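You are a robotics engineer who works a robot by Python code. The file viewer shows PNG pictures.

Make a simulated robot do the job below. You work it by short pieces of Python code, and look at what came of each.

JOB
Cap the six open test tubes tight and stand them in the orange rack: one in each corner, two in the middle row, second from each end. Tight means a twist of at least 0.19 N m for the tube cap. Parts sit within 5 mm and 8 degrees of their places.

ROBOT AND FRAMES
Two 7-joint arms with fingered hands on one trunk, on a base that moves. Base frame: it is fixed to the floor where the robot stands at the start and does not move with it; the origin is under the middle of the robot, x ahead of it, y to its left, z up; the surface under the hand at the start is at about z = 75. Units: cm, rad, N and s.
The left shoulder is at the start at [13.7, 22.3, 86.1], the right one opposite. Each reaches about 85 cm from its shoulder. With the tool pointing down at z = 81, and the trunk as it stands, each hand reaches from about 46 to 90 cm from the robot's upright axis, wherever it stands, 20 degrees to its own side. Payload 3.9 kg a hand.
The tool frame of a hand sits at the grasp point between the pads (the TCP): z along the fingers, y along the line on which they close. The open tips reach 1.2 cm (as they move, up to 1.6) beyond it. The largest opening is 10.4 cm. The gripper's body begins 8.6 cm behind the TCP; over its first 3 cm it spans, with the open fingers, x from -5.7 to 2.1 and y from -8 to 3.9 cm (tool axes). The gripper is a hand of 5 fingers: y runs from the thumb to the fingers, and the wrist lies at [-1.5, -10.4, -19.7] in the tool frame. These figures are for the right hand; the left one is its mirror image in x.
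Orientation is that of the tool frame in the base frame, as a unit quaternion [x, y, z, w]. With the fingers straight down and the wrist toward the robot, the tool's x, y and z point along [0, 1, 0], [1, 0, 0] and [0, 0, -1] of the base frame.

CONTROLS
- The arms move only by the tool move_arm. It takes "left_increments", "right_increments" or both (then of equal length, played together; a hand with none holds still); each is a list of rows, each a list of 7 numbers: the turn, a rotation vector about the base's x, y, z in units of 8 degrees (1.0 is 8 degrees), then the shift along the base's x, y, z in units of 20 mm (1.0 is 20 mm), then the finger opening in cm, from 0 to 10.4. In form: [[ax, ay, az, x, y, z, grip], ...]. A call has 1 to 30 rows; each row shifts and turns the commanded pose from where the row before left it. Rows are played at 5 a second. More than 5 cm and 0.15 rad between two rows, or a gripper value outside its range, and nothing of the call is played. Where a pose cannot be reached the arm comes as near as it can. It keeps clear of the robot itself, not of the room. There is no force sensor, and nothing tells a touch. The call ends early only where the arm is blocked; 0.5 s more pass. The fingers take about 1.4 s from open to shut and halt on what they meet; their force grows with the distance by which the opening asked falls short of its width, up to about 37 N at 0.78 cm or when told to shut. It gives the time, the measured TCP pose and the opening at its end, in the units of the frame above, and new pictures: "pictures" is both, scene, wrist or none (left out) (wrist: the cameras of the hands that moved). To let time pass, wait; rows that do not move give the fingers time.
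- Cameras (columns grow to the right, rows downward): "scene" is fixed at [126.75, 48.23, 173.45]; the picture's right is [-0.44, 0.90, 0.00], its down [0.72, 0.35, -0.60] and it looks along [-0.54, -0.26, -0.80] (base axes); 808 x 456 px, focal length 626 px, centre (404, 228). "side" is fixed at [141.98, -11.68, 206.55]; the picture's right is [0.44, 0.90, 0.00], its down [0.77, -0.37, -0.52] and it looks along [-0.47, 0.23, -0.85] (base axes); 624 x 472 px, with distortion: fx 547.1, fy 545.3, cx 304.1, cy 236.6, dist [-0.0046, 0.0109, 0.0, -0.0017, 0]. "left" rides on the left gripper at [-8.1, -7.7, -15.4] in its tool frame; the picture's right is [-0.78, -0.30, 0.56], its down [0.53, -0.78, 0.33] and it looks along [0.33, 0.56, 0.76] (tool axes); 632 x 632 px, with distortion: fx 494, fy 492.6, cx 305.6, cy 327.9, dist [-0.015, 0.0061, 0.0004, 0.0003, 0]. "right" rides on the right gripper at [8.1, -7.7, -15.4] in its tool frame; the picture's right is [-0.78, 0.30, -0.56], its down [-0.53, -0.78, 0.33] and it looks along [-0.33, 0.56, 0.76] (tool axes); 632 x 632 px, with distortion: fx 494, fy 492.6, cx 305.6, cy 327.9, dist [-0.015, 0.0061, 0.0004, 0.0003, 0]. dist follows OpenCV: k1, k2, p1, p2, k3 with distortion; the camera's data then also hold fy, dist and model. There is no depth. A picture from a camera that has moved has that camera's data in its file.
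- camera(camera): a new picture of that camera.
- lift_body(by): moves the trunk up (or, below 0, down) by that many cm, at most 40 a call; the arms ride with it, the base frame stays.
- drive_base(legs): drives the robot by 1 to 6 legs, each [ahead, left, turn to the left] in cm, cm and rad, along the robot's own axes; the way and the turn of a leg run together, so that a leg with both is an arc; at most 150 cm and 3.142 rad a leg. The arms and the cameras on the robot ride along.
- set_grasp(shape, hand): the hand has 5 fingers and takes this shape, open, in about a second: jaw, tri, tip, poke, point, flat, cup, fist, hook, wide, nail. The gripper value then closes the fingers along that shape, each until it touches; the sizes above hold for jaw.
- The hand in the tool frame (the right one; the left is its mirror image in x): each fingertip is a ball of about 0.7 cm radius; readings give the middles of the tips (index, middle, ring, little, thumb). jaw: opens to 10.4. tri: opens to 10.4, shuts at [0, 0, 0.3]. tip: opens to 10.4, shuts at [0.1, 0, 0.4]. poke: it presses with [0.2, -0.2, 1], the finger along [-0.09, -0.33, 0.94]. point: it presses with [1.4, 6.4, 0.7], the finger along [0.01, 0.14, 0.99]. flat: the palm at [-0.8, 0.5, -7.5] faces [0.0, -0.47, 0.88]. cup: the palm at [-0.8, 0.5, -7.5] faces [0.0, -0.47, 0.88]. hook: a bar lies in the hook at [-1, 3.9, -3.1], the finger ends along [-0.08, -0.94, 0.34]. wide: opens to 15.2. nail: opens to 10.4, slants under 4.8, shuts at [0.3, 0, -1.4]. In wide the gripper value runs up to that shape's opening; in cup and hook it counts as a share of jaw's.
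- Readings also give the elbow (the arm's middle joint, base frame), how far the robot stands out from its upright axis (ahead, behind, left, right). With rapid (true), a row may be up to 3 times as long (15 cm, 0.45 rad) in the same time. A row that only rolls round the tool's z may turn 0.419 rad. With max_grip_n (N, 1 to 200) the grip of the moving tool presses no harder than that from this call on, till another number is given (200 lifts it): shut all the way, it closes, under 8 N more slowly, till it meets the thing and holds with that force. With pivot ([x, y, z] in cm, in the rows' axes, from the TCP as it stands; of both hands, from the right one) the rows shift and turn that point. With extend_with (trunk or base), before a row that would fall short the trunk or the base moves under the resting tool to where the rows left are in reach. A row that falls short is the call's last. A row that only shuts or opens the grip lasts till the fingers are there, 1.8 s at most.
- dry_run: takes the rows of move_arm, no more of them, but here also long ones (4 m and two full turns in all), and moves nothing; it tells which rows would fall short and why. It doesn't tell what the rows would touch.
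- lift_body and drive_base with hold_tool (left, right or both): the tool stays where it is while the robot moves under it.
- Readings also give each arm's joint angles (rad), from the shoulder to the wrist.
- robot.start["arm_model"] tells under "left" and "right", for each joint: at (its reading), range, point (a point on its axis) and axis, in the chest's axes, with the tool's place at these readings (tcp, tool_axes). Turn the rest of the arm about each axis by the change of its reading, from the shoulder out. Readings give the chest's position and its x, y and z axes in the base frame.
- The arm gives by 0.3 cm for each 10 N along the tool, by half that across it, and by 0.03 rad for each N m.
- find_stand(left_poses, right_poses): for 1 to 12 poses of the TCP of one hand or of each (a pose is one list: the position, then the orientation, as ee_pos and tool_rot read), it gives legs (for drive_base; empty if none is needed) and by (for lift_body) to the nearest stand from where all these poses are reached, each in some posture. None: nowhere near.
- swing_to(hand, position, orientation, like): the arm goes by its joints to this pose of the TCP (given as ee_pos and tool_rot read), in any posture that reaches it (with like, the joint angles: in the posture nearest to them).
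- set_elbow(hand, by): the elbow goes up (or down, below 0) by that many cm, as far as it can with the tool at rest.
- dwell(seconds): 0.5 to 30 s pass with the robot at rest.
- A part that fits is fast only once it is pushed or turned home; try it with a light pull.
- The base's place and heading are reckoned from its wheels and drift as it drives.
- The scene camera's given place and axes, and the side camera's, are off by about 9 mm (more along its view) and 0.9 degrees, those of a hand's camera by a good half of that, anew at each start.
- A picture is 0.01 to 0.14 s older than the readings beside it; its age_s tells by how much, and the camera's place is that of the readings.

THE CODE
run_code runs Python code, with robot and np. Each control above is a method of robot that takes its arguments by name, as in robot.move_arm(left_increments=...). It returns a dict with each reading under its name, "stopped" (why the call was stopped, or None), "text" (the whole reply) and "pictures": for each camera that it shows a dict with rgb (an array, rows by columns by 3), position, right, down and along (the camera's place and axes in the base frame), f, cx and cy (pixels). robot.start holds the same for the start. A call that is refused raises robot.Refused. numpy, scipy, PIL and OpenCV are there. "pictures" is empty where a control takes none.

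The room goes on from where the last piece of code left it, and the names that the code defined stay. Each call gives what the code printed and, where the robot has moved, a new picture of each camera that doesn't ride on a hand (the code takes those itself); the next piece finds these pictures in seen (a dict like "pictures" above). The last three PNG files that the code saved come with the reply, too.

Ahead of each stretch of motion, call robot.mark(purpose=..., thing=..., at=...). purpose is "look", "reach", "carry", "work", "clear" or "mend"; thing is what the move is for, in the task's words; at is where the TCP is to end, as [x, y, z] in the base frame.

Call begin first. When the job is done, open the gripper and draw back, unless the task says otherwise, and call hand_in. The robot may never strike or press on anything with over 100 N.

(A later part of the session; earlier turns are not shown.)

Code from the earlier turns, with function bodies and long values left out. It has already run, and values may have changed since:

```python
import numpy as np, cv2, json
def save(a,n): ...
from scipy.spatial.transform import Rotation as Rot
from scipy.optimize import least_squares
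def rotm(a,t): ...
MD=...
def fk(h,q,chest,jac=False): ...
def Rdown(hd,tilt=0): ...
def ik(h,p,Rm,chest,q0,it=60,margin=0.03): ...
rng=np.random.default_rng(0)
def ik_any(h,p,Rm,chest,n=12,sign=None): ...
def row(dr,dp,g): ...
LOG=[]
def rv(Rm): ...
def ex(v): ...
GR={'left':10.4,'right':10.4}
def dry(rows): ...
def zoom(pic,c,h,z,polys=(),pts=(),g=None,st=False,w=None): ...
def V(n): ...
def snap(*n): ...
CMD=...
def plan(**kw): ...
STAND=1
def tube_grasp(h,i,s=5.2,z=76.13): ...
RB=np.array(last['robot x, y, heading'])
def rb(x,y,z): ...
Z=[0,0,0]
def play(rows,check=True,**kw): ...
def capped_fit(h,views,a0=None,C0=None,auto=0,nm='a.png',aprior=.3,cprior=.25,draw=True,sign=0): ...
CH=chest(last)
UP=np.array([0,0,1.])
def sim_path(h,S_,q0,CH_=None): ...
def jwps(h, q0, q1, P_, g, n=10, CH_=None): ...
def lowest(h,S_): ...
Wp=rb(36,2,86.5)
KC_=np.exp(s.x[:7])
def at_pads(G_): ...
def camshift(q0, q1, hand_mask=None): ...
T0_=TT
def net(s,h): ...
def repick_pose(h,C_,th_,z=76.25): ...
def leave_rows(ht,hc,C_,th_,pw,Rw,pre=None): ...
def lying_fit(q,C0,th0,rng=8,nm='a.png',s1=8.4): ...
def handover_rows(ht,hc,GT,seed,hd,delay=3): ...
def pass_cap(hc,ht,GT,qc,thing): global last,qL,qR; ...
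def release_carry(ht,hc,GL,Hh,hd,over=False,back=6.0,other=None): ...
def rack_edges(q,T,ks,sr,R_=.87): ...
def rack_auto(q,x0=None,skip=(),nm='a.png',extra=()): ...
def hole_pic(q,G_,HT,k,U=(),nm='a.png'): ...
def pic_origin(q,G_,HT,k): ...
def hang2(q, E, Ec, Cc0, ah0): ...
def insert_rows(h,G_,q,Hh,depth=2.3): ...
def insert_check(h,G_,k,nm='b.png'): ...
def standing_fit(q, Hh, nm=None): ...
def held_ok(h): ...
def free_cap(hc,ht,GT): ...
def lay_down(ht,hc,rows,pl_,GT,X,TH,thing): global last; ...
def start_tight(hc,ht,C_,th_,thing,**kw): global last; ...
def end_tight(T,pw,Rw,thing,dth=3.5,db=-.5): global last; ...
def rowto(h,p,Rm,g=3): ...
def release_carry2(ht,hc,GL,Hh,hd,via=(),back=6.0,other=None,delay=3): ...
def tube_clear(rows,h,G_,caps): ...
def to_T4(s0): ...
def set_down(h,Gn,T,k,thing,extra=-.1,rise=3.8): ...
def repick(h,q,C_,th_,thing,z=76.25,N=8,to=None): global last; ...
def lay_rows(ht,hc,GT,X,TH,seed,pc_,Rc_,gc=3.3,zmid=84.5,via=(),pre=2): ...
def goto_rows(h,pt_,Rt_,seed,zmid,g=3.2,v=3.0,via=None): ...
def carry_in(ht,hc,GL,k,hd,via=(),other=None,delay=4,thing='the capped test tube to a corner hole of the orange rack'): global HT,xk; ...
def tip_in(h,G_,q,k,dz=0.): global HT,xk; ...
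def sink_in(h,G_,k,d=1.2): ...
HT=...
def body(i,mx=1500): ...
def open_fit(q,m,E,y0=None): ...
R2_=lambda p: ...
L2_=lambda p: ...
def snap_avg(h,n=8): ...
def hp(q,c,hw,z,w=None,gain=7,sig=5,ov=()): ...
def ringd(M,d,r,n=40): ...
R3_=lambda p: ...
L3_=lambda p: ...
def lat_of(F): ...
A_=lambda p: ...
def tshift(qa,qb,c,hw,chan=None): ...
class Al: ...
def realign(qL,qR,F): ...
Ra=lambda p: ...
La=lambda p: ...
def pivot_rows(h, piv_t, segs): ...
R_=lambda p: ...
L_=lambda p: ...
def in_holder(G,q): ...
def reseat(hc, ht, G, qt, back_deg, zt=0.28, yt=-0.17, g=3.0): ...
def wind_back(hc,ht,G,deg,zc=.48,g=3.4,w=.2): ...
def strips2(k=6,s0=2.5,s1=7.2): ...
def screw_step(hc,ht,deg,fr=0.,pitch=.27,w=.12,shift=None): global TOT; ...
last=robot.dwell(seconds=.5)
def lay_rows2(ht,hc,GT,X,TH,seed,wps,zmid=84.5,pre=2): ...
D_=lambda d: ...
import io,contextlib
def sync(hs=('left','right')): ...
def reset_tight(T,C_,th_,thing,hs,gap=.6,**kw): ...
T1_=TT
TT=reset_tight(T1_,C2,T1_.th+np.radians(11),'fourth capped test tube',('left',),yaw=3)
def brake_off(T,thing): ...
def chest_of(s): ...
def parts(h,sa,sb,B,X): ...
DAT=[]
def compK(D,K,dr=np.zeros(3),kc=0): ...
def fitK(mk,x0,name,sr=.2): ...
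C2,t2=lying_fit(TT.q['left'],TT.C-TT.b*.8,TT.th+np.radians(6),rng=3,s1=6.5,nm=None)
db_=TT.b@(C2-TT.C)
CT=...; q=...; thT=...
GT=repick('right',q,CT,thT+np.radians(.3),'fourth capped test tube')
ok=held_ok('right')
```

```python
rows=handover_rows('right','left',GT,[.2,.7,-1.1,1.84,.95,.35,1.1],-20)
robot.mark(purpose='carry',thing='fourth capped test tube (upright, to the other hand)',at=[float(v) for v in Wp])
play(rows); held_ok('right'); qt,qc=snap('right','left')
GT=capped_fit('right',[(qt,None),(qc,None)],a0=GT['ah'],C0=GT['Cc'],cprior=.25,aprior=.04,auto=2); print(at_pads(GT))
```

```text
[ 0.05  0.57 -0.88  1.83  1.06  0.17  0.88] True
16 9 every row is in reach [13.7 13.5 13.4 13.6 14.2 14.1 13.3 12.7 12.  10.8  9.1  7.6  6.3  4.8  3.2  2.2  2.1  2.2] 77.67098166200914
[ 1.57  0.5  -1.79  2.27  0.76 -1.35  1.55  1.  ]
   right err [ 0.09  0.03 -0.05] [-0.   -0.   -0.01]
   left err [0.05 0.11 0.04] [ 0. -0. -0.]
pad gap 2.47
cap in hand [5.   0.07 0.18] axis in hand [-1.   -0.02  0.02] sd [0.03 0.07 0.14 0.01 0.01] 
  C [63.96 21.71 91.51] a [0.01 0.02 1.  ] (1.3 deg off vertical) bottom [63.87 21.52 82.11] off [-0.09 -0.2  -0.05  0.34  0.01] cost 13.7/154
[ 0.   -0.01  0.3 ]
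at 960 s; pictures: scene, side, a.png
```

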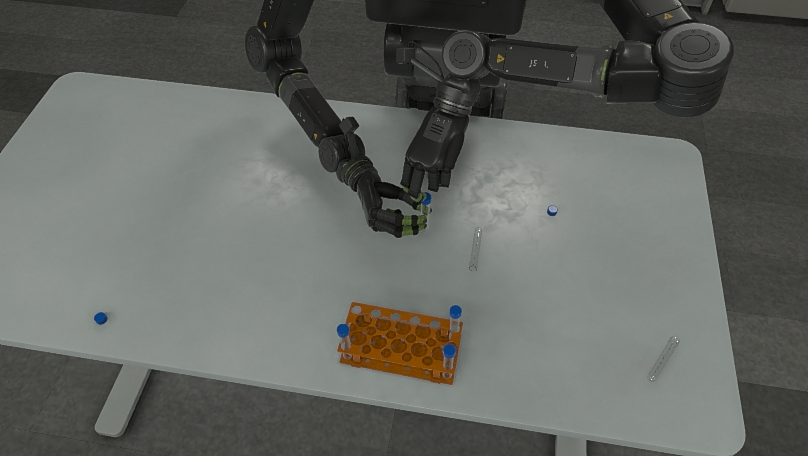

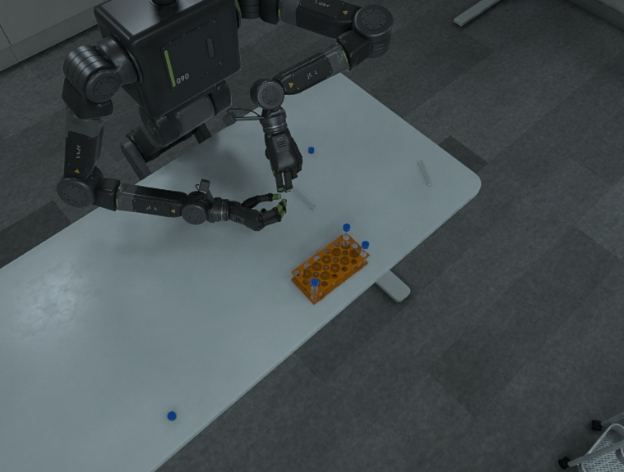

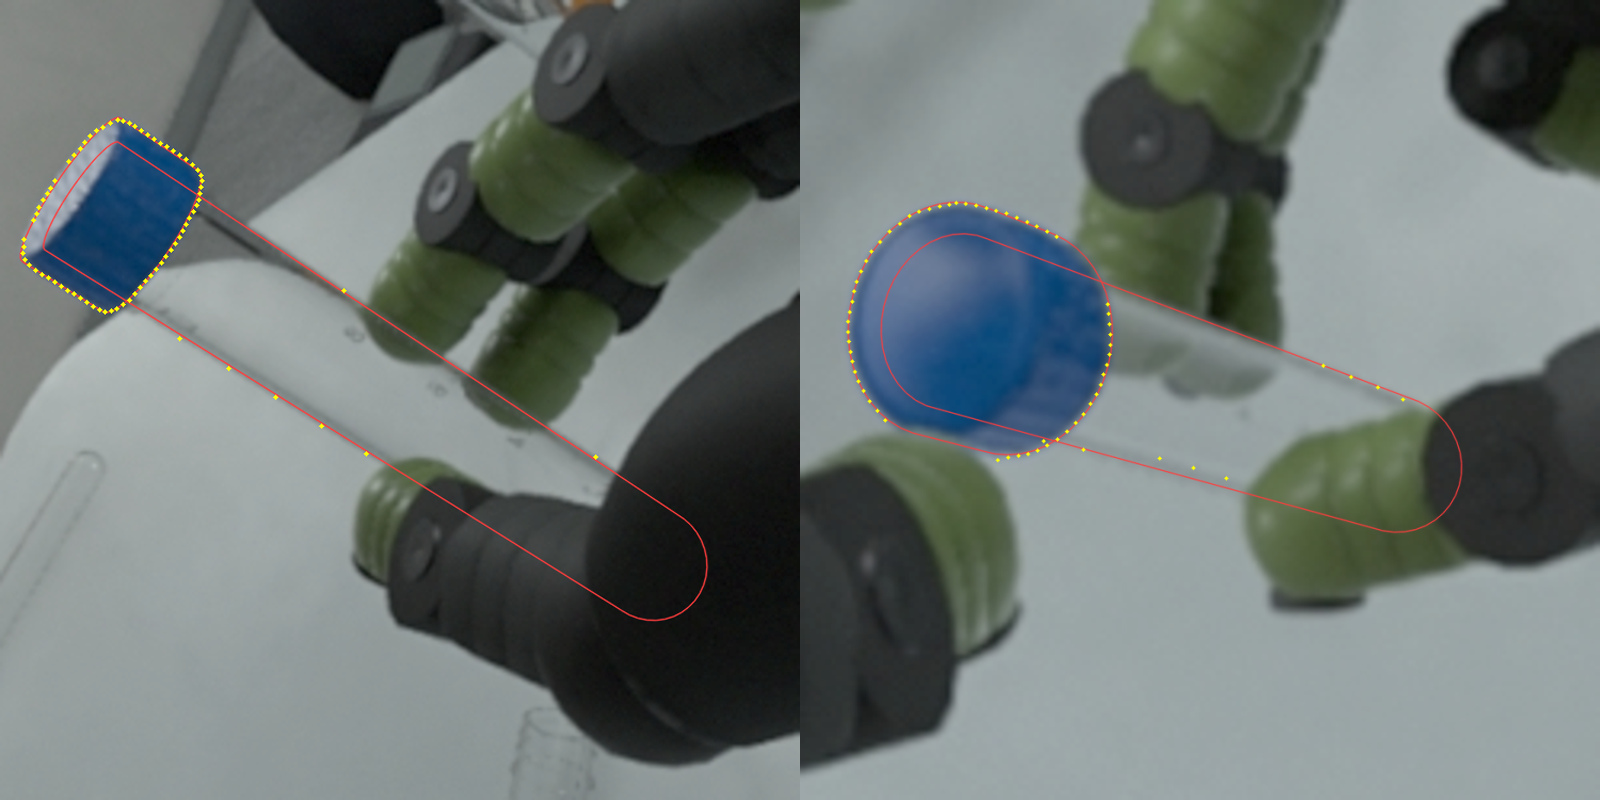

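```python
GL,G2=pass_cap('left','right',GT,qc,'cap of the fourth capped test tube')
```

```text
left err [-0.02 -0.06  0.04] [ 0.  0. -0.]
cap in hand [4.99 0.07 0.17] axis in hand [-1.   -0.02  0.03] sd [0.02 0.05 0.09 0.01 0.01] 
  C [63.96 21.7  91.48] a [0.01 0.01 1.  ] (1.0 deg off vertical) bottom [63.85 21.58 82.09] off [-0.01 -0.07 -0.02 -0.05 -0.21] cost 8.2/180
cap in the taking hand [-0.02  0.07  0.44] [-0. -0. -1.]
   left err [-0.04 -0.07  0.06] [ 0.  0. -0.]
   left w 1.02 I [-0.85, 1.47, 0.52] M [0.9, 1.3, 0.39] T [0.0, -1.31, 0.27]
   right w 1.29 I [0.97, 1.26, 0.4] M [-0.91, 1.24, 0.28] T [0.0, -1.22, 0.29]
cap in hand [-0.01  0.29  0.45] axis in hand [ 0.01 -0.02  1.  ] sd [0.05 0.05 0.1  0.01 0.01] 
  C [64.18 21.73 91.52] a [0.03 0.01 1.  ] (2.1 deg off vertical) bottom [63.85 21.65 82.12] off [ 0.06  0.03  0.04 -0.42 -0.12] cost 16.9/122
at 963 s; pictures: scene, side, a.png
```

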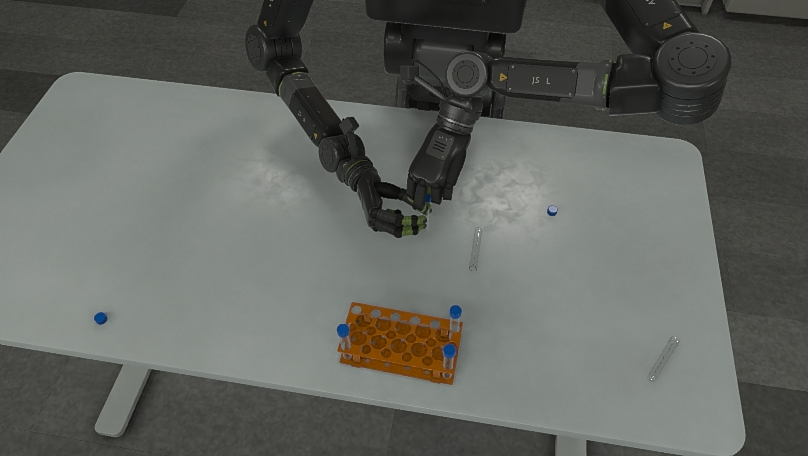

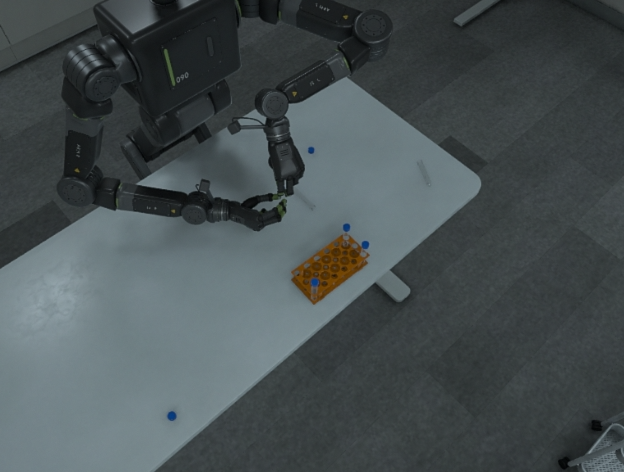

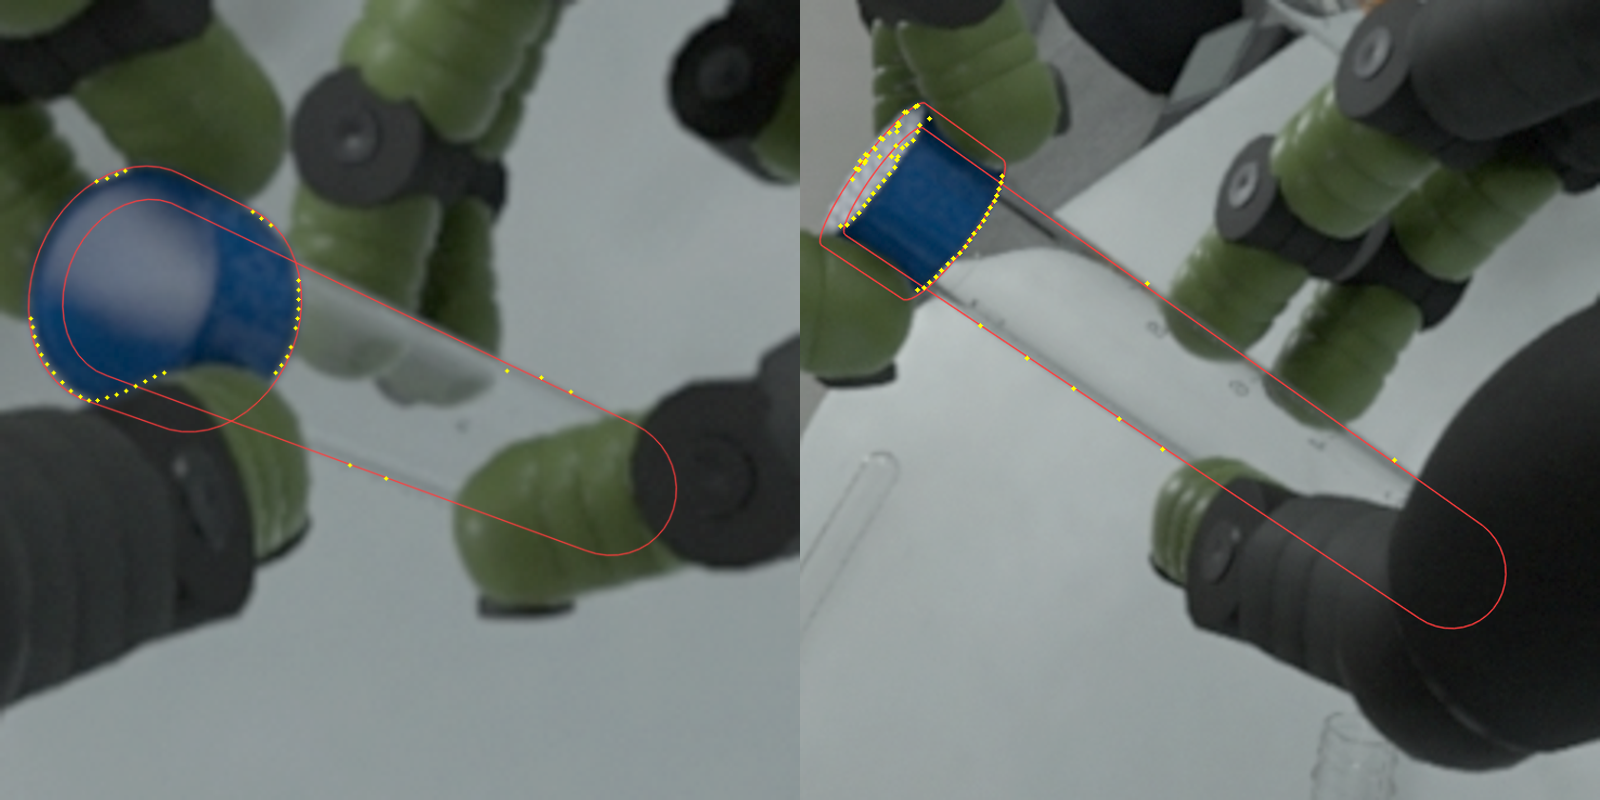

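```python
def margin(h,q): rg=MD[h]['rg']; return np.minimum(q-rg[:,0],rg[:,1]-q).min()
def reach(h,p,Rm,n=30,CH_=None):
    qs=ik_any(h,p,Rm,CH_ or CH,n); qs.sort(key=lambda q:-margin(h,q)); return qs
for h,i in(('right',2),('left',2),('left',5),('right',5)):
    p,Rm=tube_grasp(h,i)[:2]; qs=reach(h,p,Rm); print(h,i,np.round(p,1),len(qs),[np.round(q,2).tolist() for q in qs[:2]])
    r=robot.find_stand(**{h+'_poses':[list(map(float,np.r_[p,Rot.from_matrix(Rm).as_quat()])),list(map(float,np.r_[p+UP*3,Rot.from_matrix(Rm).as_quat()]))]}); print('   ',r['text'][:200])
```

```text
right 2 [58.8 30.5 76.1] 0 []
    legs: [[-7.5, 7.5, 0.0], [0.0, 0.0, 0.262]]
by: -10.0
left 2 [58.8 30.5 76.1] 2 [[0.02, -0.36, -0.33, 1.7, -1.02, -1.92, 1.63], [0.02, -0.37, -0.33, 1.7, -1.02, -1.91, 1.63]]
    legs: []
by: -10.0
left 5 [67.4 67.5 76.1] 0 []
    legs: []
by: -30.0
right 5 [67.4 67.5 76.1] 0 []
    legs: [[-22.5, 22.5, 0.0], [0.0, 0.0, 1.047]]
by: -20.0
at 963 s; pictures: scene, side
```

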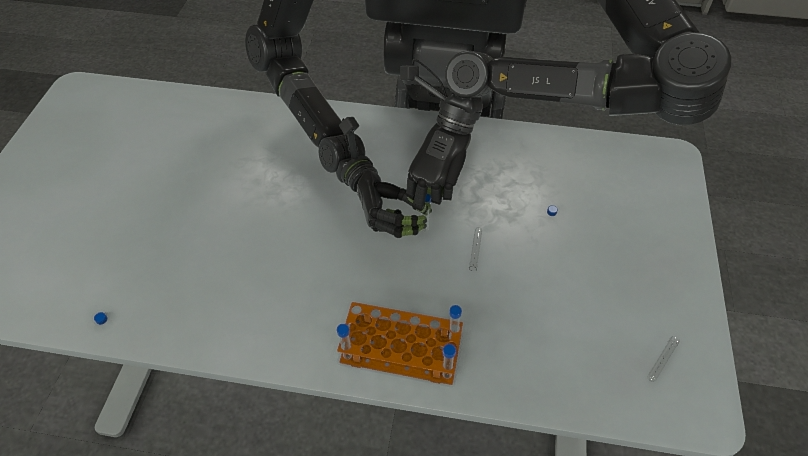

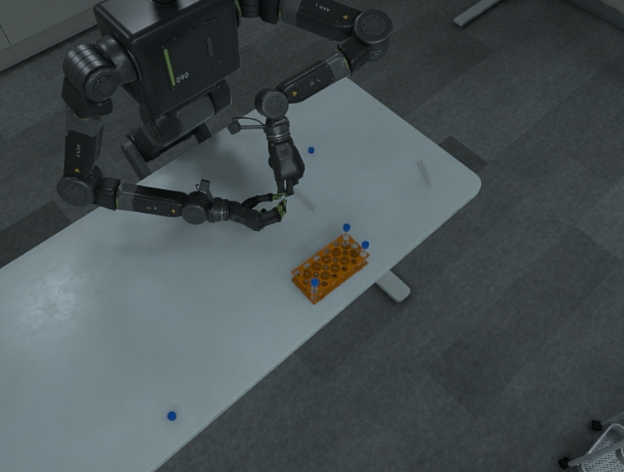

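```python
s0=robot.start; print(s0['chest position'],s0['chest axes'],s0['trunk travel left (down, up)'])
prev=None
for r in LOG:
    c=np.array(r['chest position'])
    if prev is None or np.linalg.norm(c-prev)>2: print(r['time'],c,r['chest axes'][0],r['robot x, y, heading'],r['trunk travel left (down, up)'])
    prev=c
def reach(h,p,Rm,n=40,CH_=None):
    rg=MD[h]['rg']; out=[]
    for k in range(n):
        q0=np.r_[np.array([1.2,.4,-1.7,1.6])+rng.normal(size=4)*.5,rng.uniform(rg[4:,0],rg[4:,1])]; q,ok=ik(h,p,Rm,CH_ or CH,q0,60)
        if ok: out.append(q)
    out.sort(key=lambda q:-margin(h,q)); return out
print(MD['left'].keys())
for dz in(0,-5,-10,-15):
    CH_=(CH[0]+UP*dz,CH[1])
    for h,i in(('right',2),('left',2),('left',5)):
        p,Rm=tube_grasp(h,i)[:2]; qs=reach(h,p,Rm,CH_=CH_); print(dz,h,i,len(qs),[np.round(q,2).tolist() for q in qs[:2]])
```

```text
[10.52, 0.14, 87.86] [[0.8896, -0.0006, -0.4568], [0.0, 1.0, -0.0013], [0.4568, 0.0011, 0.8896]] [-2.5, 36.6]
10.6 [ -2.33   0.32 120.94] [0.9998, 0.0, -0.019] [-0.14, 0.29, 0.003] [-32.5, 6.6]
21.3 [ 27.1    9.81 120.76] [0.965, 0.2614, -0.0188] [29.54, 10.19, 0.26] [-32.4, 6.8]
dict_keys(['at', 'rg', 'p', 'a', 'tcp', 'R'])
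0 right 2 0 []
0 left 2 25 [[1.42, 0.15, -2.22, 1.7, -1.8, 1.58, 0.1], [1.46, 0.11, -2.28, 1.7, -1.75, 1.52, 0.12]]
0 left 5 0 []
-5 right 2 0 []
-5 left 2 11 [[1.4, 0.25, -2.03, 1.81, -1.83, 1.78, 0.09], [1.71, 0.02, -2.41, 1.81, -1.53, 1.36, 0.13]]
-5 left 5 0 []
-10 right 2 0 []
-10 left 2 16 [[1.69, 0.17, -2.19, 1.9, -1.58, 1.6, 0.12], [1.59, 0.23, -2.08, 1.9, -1.67, 1.73, 0.12]]
-10 left 5 0 []
-15 right 2 0 []
-15 left 2 9 [[1.82, 0.19, -2.15, 1.97, -1.48, 1.63, 0.1], [1.8, 0.2, -2.14, 1.97, -1.49, 1.65, 0.1]]
-15 left 5 0 []
at 963 s; pictures: none, as the robot has not moved
```

```python
C4w=np.array([101.4,-24.5,75.6]); hd4=-40
p4=np.r_[C4w[:2],76.18+2.6]; R4=D_(hd4)
qs=reach('right',p4,R4); print([np.round(q,2).tolist() for q in qs if q[5]>0][:3],[np.round(q,2).tolist() for q in qs if q[5]<0][:2]); print(last['right_joint angles'])
```

```text
[[1.04, 0.77, -1.24, 0.77, -2.35, 0.8, -2.17], [1.39, 0.74, -2.16, 0.77, -1.86, 0.56, -1.94], [1.42, 0.72, -2.27, 0.77, -1.79, 0.52, -1.92]] [[1.12, 0.79, -1.45, 0.78, 0.89, -0.75, 1.04], [1.26, 0.78, -1.81, 0.78, 1.08, -0.66, 1.13]]
[-0.072, 0.473, -0.7, 1.824, -0.049, 0.099, 1.887]
at 963 s; pictures: none, as the robot has not moved
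```

```python
def goto2(h,pt_,Rt_,seed,via,g=3.3,v=3.0,n=16,w=.14):
    def f(s0):
        q0,_=ik(h,*s0,CH,last[h+'_joint angles']); q1,ok=ik(h,pt_,Rt_,CH,seed,it=100); print(np.round(q0,2),np.round(q1,2),ok)
        W=jwps(h,q0,q1,[s0[0]]+list(via)+[pt_],max(GR[h],g),n=n)
        r,S=plan(v=v,w=w,start={h:s0},**{h:[w_[:3] for w_ in W[:-1]]+[(pt_,Rt_,g)]}); print('low',np.round([lowest(h,[s_]) for s_ in S[h][::3]],1)); print(np.round(sim_path(h,S[h],q0)[::5],2)); return r[h]
    return f
oth=goto2('right',p4,R4,[1.04,.77,-1.24,.77,-2.35,.8,-2.17],[np.array([68,5,92.]),np.array([84,-13,91.]),p4+[-3,2.5,4]])
rows,tl=release_carry2('right','left',GL,HT((4,1)),-10,via=[np.array([74,25.5,91.6])],other=oth,delay=4)
print(tube_clear(rows,'left',GL,[HT((5,0)),HT((5,2))]))
```

```text
[-0.13  0.63 -0.64  1.88 -0.    0.18  1.94] [ 1.04  0.77 -1.24  0.77 -2.35  0.8  -2.17] True
low [81.  81.6 83.3 86.1 88.2 88.5 88.9 89.6 88.7 86.3 84.7 84.3 82.8 81.4 81.6 81.  79.3 77.7]
[[-0.13  0.63 -0.64  1.88 -0.    0.18  1.94  1.  ]
 [-0.1   0.79 -0.58  1.96 -0.22  0.23  1.71  1.  ]
 [-0.06  0.99 -0.52  2.05 -0.46  0.29  1.46  1.  ]
 [-0.01  1.17 -0.49  2.11 -0.72  0.37  1.21  1.  ]
 [-0.    1.26 -0.43  2.09 -0.96  0.46  0.86  1.  ]
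 [-0.01  1.31 -0.37  2.03 -1.17  0.56  0.41  1.  ]
 [ 0.01  1.34 -0.34  1.92 -1.37  0.65 -0.1   1.  ]
 [ 0.14  1.28 -0.38  1.76 -1.61  0.75 -0.63  1.  ]
 [ 0.39  1.14 -0.52  1.51 -1.9   0.84 -1.22  1.  ]
 [ 0.66  0.98 -0.7   1.22 -2.2   0.87 -1.78  1.  ]
 [ 0.91  0.76 -0.93  0.82 -2.48  0.87 -2.23  1.  ]]
55 11 every row is in reach [ 1.6  3.3  4.5  4.9  6.1  7.9  9.5 11.  12.7 12.7 13.2 14.1 15.  15.6 15.8 16.2 16.6 17.1 17.6 18.3 19.  19.8 20.4 21.1 21.8 22.6 23.5 24.4 25.5 26.6 27.8
 29.  30.4 31.8 33.2 34.6 35.4 36.4 37.3 38.3 39.2 40.2 41.2 42.2 42.4 42.4 42.3 41.6 40.9 40.3 39.8 39.6 39.5 39.6] [ 1.5   0.47 -1.79  1.56  0.86 -0.97  1.21  1.  ]
[17.5 17.5 17.5 17.5 17.5 16.4 14.3 12.3 10.3  8.5  6.6  4.8  3.4  2.7  2.8  3.1  3.1  3.1  3.1  3.1  3.1  3.1  3.1  3.1  3.1  3.1  3.1  3.1  3.1  3.1  3.1
  3.1  3.1  3.1  3.1  3.1  3.1  3.1  3.1  3.1  3.1  3.1  3.1  3.1  3.1  3.1  3.1  3.1  3.1  3.1  3.1  3.1  3.1  3.1  3.1  3.1]
at 963 s; pictures: scene, side
```

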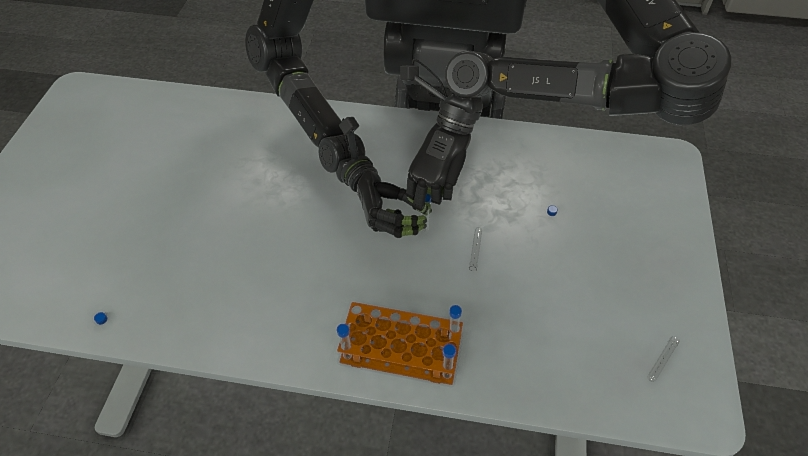

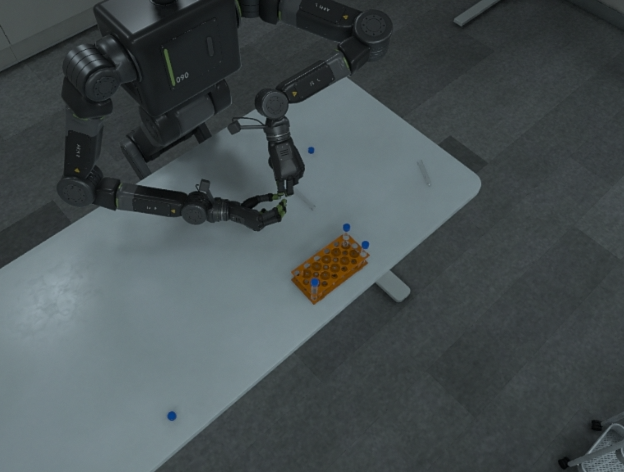

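```python
p2,R2=tube_grasp('left',2); print(np.degrees(V('T2')[2]-V(f'st{STAND}')[2]),np.degrees(np.arctan2(R2[1,1],R2[0,1])-RB[2]))
qs=reach('left',p2,R2,n=120); N_=[q for q in qs if q[5]<0]; print(len(qs),len(N_))
for q in sorted(N_,key=lambda q:q[2])[::max(1,len(N_)//10)]: print(np.round(q,2),'elbow',np.round(fk('left',q,CH)[2][3],1))
pl,Rl=CMD['left']
for dh in(0,-6,-12):
    Rt=rotm(UP,np.radians(dh))@R2; v=rv(Rt@Rl.T); n=14; d=p2+UP*2.4-pl
    print(dh,np.degrees(v),dry({'left':[row(v/n,d/n,3.2)]*n+[row(Z,-UP*2.4,3.2)]})[:300])
```

```text
14.76508990903044 89.98277879465519
54 14
[ 0.04 -0.3  -0.39  1.7  -0.94 -1.98  1.67] elbow [30.4 22.7 89.9]
[ 0.04 -0.3  -0.38  1.7  -0.95 -1.97  1.67] elbow [30.4 22.6 90. ]
[ 0.04 -0.31 -0.38  1.7  -0.96 -1.97  1.67] elbow [30.3 22.4 90. ]
[ 0.04 -0.32 -0.37  1.7  -0.96 -1.96  1.66] elbow [30.3 22.3 90.1]
[ 0.03 -0.32 -0.37  1.7  -0.97 -1.95  1.66] elbow [30.3 22.  90.2]
[ 0.03 -0.33 -0.36  1.7  -0.98 -1.95  1.65] elbow [30.3 21.8 90.2]
[ 0.03 -0.33 -0.36  1.7  -0.98 -1.94  1.65] elbow [30.3 21.7 90.2]
[ 0.02 -0.35 -0.35  1.7  -1.   -1.93  1.64] elbow [30.2 21.3 90.4]
[ 0.02 -0.37 -0.33  1.7  -1.02 -1.91  1.63] elbow [30.2 20.7 90.6]
[ 0.02 -0.37 -0.33  1.7  -1.02 -1.91  1.63] elbow [30.2 20.6 90.6]
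[ 0.02 -0.37 -0.33  1.7  -1.02 -1.91  1.63] elbow [30.1 20.6 90.6]
[ 0.02 -0.37 -0.33  1.7  -1.02 -1.91  1.63] elbow [30.1 20.6 90.6]
[ 0.02 -0.37 -0.32  1.7  -1.03 -1.91  1.63] elbow [30.1 20.6 90.6]
[ 0.02 -0.37 -0.32  1.7  -1.03 -1.91  1.63] elbow [30.1 20.6 90.6]
0 [  1.27   0.74 109.99] left hand would fall short: row 14 (row 14: joint 6, 7 at its end (1 is at the shoulder); short by 1.0 cm and 0.122 rad; another posture of the arm reaches the last pose; with extend_with the robot looks for a place from which the rows are in reach)
-6 [  1.29   0.66 103.99] every row is in reach
-12 [ 1.3   0.58 97.99] every row is in reach
at 963 s; pictures: scene, side
```

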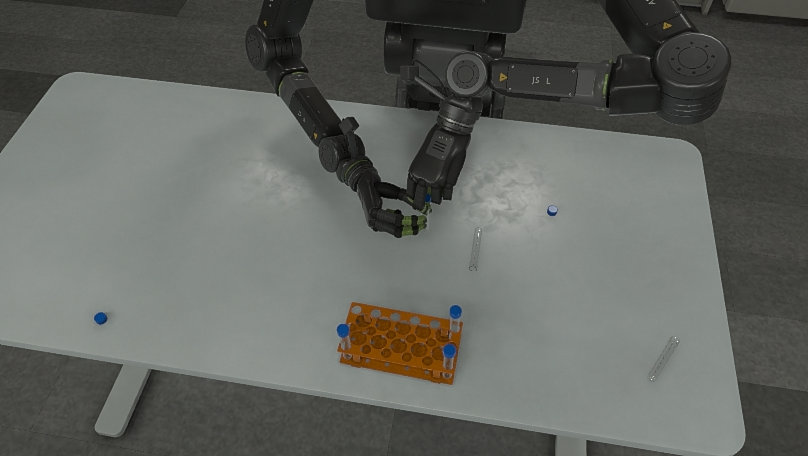

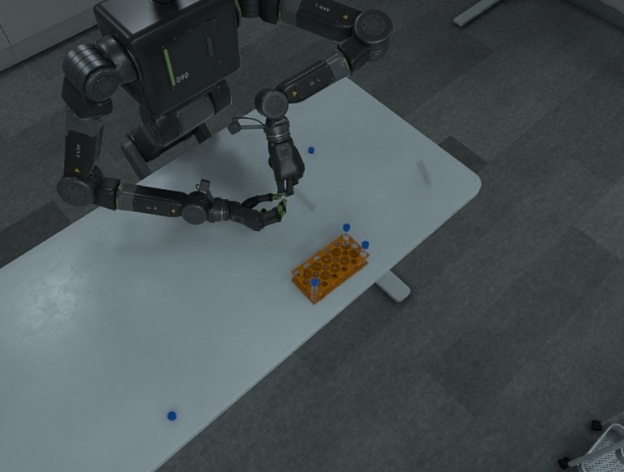

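```python
for dh in(-2,-3,-4,-5,-6,-8):
    Rt=rotm(UP,np.radians(dh))@R2; v=rv(Rt@Rl.T); n=14; d=p2+UP*2.4-pl
    t=dry({'left':[row(v/n,d/n,3.2)]*n+[row(Z,-UP*2.4,3.2),row(Z,[.4,-.4,0],3.2),row(Z,[-.8,0,0],3.2),row(Z,[0,.8,0],3.2)]})
    q,ok=ik('left',p2,Rt,CH,[.9,.1,-1.5,1.7,.9,-1.9,2.9],it=200); print(dh,t[:130],np.round(q,2),ok)
for s_ in(4.4,5.2,6.0):
    p_,_=tube_grasp('left',2,s=s_); Rt=rotm(UP,np.radians(-3))@R2; v=rv(Rt@Rl.T); d=p_+UP*2.4-pl; print(s_,dry({'left':[row(v/n,d/n,3.2)]*n+[row(Z,-UP*2.4,3.2)]})[:130])
```

```text
-2 left hand would fall short: row 14 (row 14: joint 6, 7 at its end (1 is at the shoulder); short by 0.5 cm and 0.07 rad; another po [ 1.01  0.33 -1.7   1.7   0.89 -1.98  2.97] False
-3 left hand would fall short: row 14 (row 14: joint 6, 7 at its end (1 is at the shoulder); short by 0.5 cm and 0.052 rad; another p [ 1.01  0.33 -1.71  1.71  0.88 -1.98  2.97] False
-4 every row is in reach [ 1.02  0.33 -1.72  1.72  0.88 -1.98  2.97] False
-5 every row is in reach [ 1.02  0.33 -1.73  1.73  0.88 -1.98  2.97] False
-6 every row is in reach [ 1.02  0.33 -1.74  1.73  0.87 -1.98  2.97] False
-8 every row is in reach [ 1.03  0.33 -1.75  1.75  0.85 -1.98  2.95] True
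4.4 every row is in reach
5.2 left hand would fall short: row 14 (row 14: joint 6, 7 at its end (1 is at the shoulder); short by 0.5 cm and 0.052 rad; another p
6.0 left hand would fall short: row 14 (row 14: joint 6, 7 at its end (1 is at the shoulder); short by 0.8 cm and 0.087 rad; another p
at 963 s; pictures: scene, side
```

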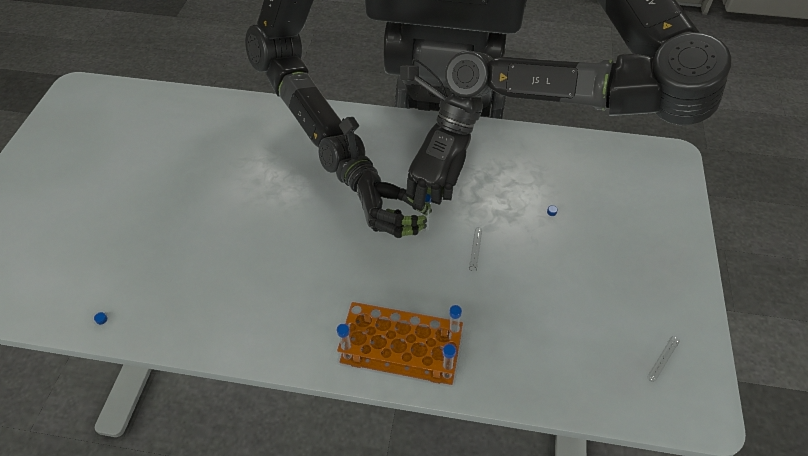

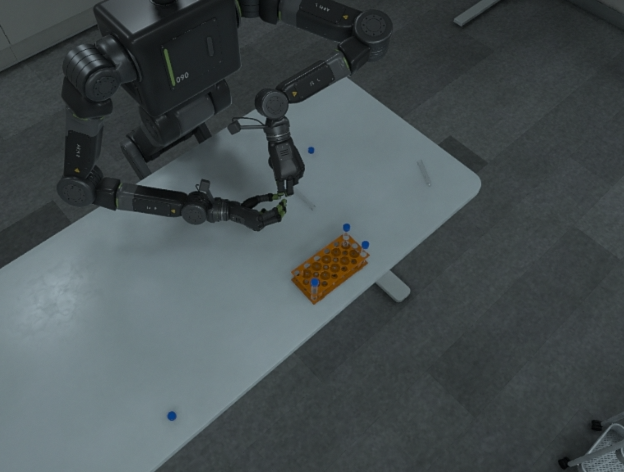

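```python
pr,Rr=CMD['right']; p1=pr-Rr[:,2]*6
def poly(P_,t):
    P_=np.array(P_,float); c=np.r_[0,np.cumsum(np.linalg.norm(np.diff(P_,axis=0),axis=1))]; c/=c[-1]; return np.array([np.interp(t,c,P_[:,k]) for k in range(3)])
q0,_=ik('right',p1,Rr,CH,last['right_joint angles'])
for hd4 in(-40,-70):
    R4=D_(hd4); v=rv(R4@Rr.T); ang=np.linalg.norm(v); v2=v/ang*(ang-2*np.pi); print(hd4,np.degrees(ang),np.round(v2/np.linalg.norm(v2),2))
    P_=[p1,np.array([68,5,92.]),np.array([84,-13,91.]),p4+[-3,2.5,4],p4]; S_=[(poly(P_,t),ex(v2*t)@Rr) for t in np.linspace(0,1,31)[1:]]
    print(np.round(sim_path('right',S_,q0)[2::3],2)); print(np.round([lowest('right',[s_]) for s_ in S_[2::3]],1))
```

```text
-40 92.24825354974575 [ 0.95 -0.16  0.28]
[[-0.02  0.6  -0.65  1.52  0.08  0.89  2.09  1.  ]
 [ 0.15  0.46 -0.67  1.14  0.16  1.47  2.28  1.  ]
 [ 0.36  0.12 -0.25  0.58  0.    1.98  2.72  0.  ]
 [ 0.39  0.08 -0.33  0.64  0.45  1.98  2.97  0.  ]
 [ 0.45  0.15 -0.64  0.88  1.12  1.98  2.97  0.  ]
 [ 0.51  0.19 -0.61  1.16  1.56  1.98  2.97  0.  ]
 [ 0.41  0.05 -0.2   1.36  1.9   1.63  2.97  0.  ]
 [ 0.78 -0.37  0.86  1.41  1.76  0.84  2.97  0.  ]
 [ 1.25 -0.3   1.67  1.19  1.57  0.43  2.97  0.  ]
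 [ 1.33  0.08  1.98  0.77  1.71  0.49  2.78  1.  ]]
[74.1 69.2 64.9 65.  69.5 74.  78.3 82.8 80.9 77.7]
-70 103.66787997245484 [ 0.8  -0.36  0.47]
[[ 0.05  0.66 -0.7   1.51  0.03  0.9   2.07  1.  ]
 [ 0.28  0.53 -0.73  1.07  0.03  1.55  2.2   1.  ]
 [ 0.44  0.34 -0.58  0.68  0.    1.98  2.41  0.  ]
 [ 0.35  0.08  0.09  0.69 -0.16  1.98  2.96  0.  ]
 [ 0.43  0.12 -0.28  0.86  0.59  1.98  2.97  0.  ]
 [ 0.52  0.09 -0.3   1.07  1.11  1.98  2.97  0.  ]
 [ 0.67 -0.08 -0.1   1.06  1.46  1.98  2.97  0.  ]
 [ 1.14  0.11  2.49  0.06  2.66 -1.79  1.48  0.  ]
 [ 1.28  0.15  2.54  0.13  2.83 -1.26  1.46  0.  ]
 [ 1.47  0.11  2.54  0.77  2.83 -0.39  1.56  0.  ]]
[75.2 71.4 67.7 67.9 71.9 78.1 81.3 82.5 80.7 77.7]
at 963 s; pictures: none, as the robot has not moved
```

```python
R4=D_(-40); REST={}
def oth_split(s0):
    r=goto2('right',p4,R4,[1.04,.77,-1.24,.77,-2.35,.8,-2.17],[np.array([68,5,92.]),np.array([84,-13,91.]),p4+[-3,2.5,4]],w=.148)(s0); REST['right']=r[11:]; return r[:11]
with contextlib.redirect_stdout(io.StringIO()) as o_:
    q,G=carry_in('right','left',GL,(4,1),-10,via=[np.array([74,25.5,91.6])],other=oth_split,thing='fourth capped test tube to the middle row of the orange rack, second hole from the left end')
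print('\n'.join(l for l in o_.getvalue().split('\n') if not l.startswith((' [','[['))));print(len(REST['right']),last['right_joint angles'])
```

```text
right err [ 0.06  0.01 -0.05] [-0. -0. -0.]
[-0.13  0.63 -0.64  1.88 -0.    0.18  1.94] [ 1.04  0.77 -1.24  0.77 -2.35  0.8  -2.17] True
low [81.  81.7 83.6 86.7 88.4 88.6 89.1 89.3 87.6 85.2 84.4 83.5 81.5 81.5 81.2 79.4 77.7]
15 11 every row is in reach [ 1.6  3.3  4.5  4.9  6.2  8.   9.6 11.2 12.6 12.6 13.1 14.1 15.  15.7] [ 1.5   0.47 -1.79  1.56  0.86 -0.97  1.21  1.  ]
   right err [-0.04  0.02 -0.04] [-0.  0.  0.]
   left err [0.2  0.   0.18] [0. 0. 0.]
   left w 0.97 I [-0.91, 1.37, 0.44] M [0.86, 1.26, 0.29] T [0.0, -1.31, 0.27]
rack [ 0.38 -0.06 -0.04  0.01  0.85] n 430 median px 0.48
cap in hand [0.11 0.27 0.34] axis in hand [ 0.01 -0.03  1.  ] sd [0.06 0.06 0.11 0.01 0.01] 
  C [82.89 31.6  90.64] a [ 0. -0.  1.] (0.3 deg off vertical) bottom [82.85 31.65 81.24] off [3.93] cost 26.3/64
bottom - hole [0.04 0.08 1.55]

37 [-0.073, 1.042, -0.475, 2.079, -0.611, 0.328, 1.436]
at 969 s; pictures: scene, side, b.png, a.png
```

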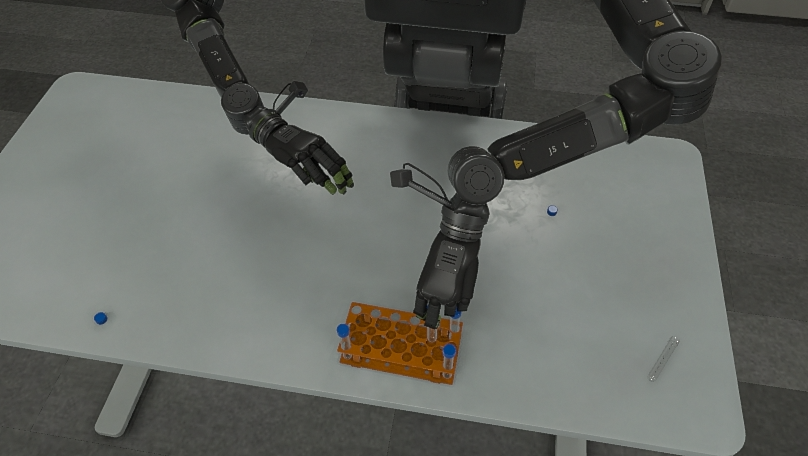

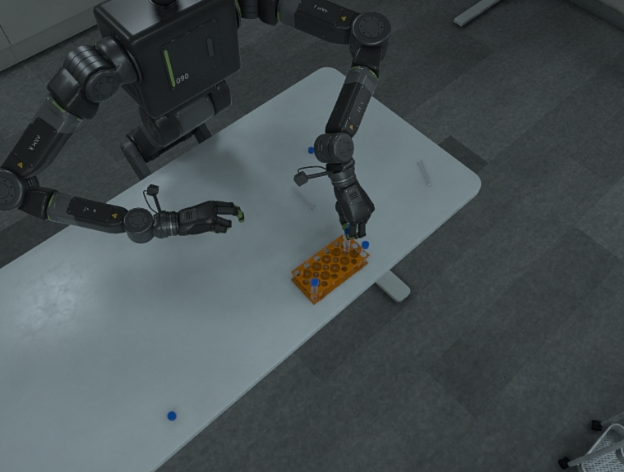

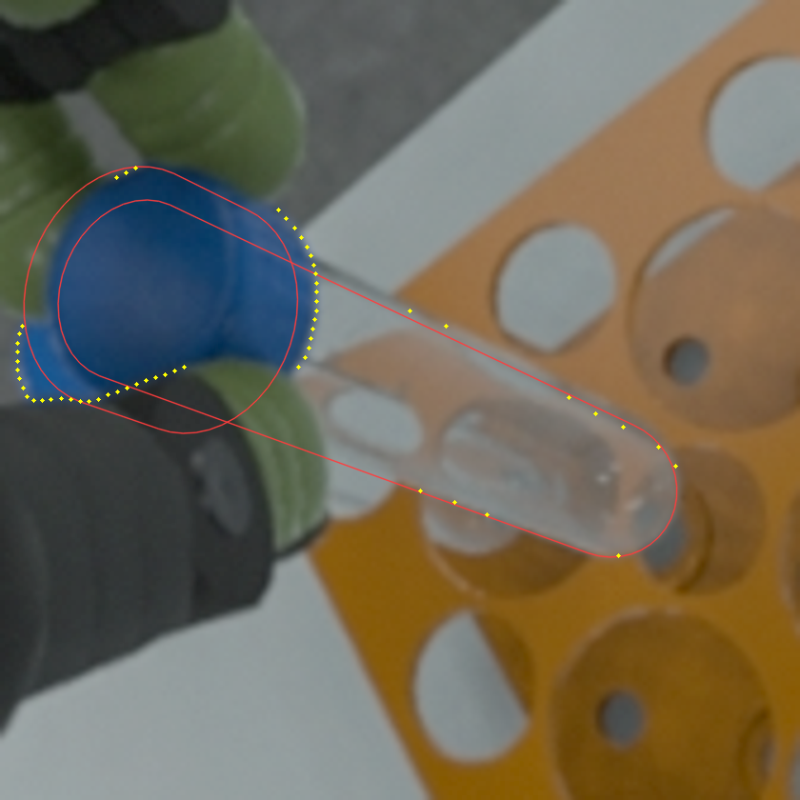

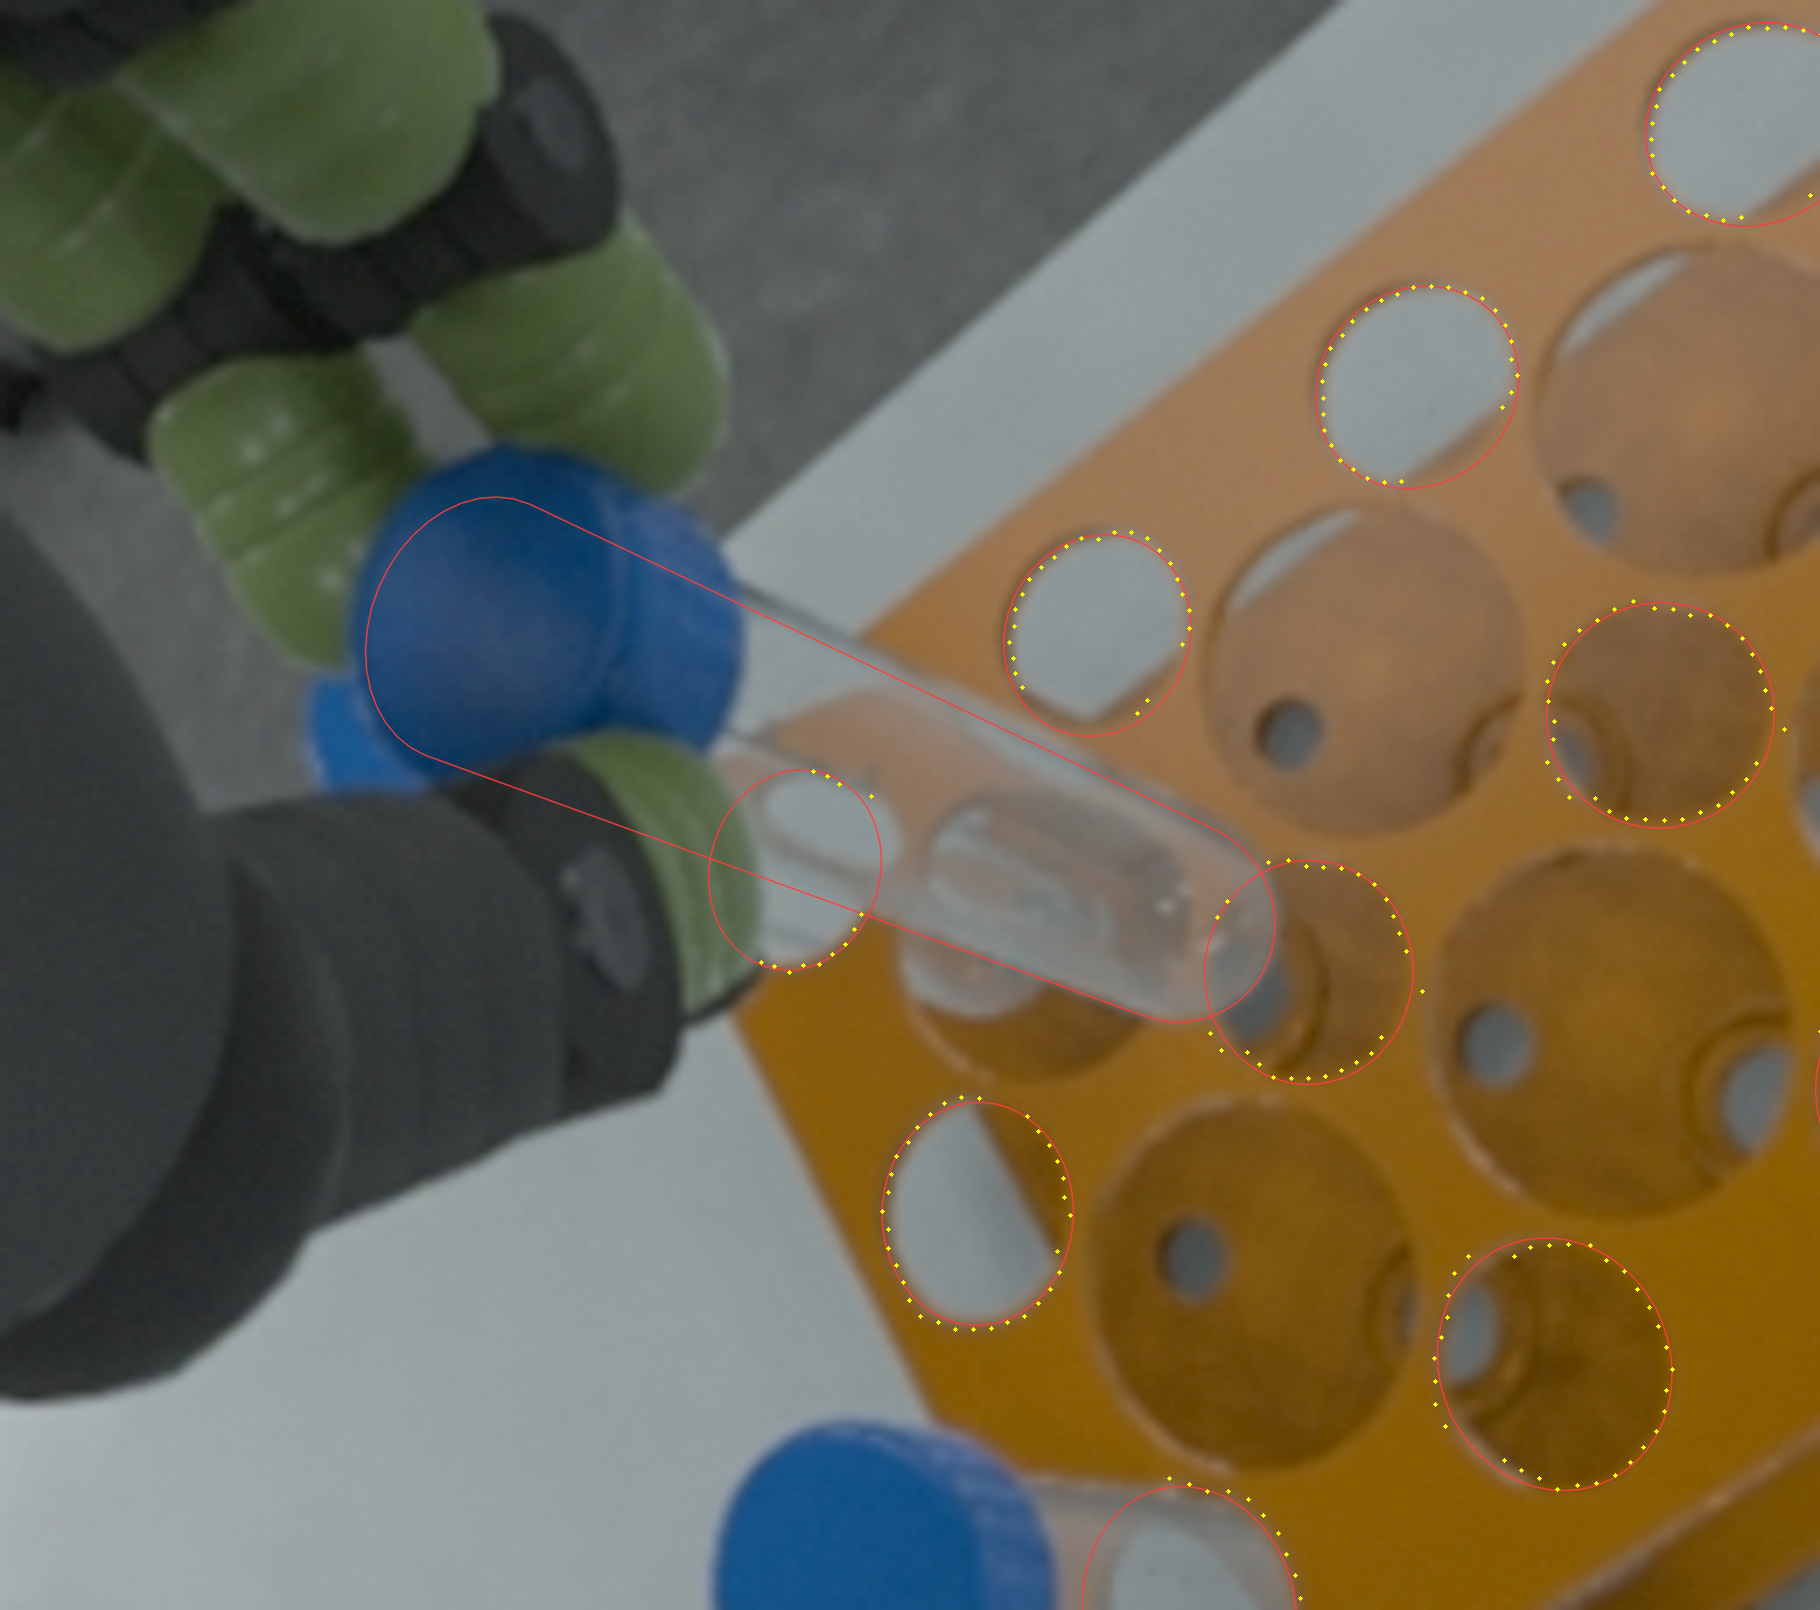

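```python
q=snap_avg('left',6); save(zoom(q,(350,430),55,10,g=.6,w=90),'a.png')
```

```text
at 969 s; pictures: a.png
```

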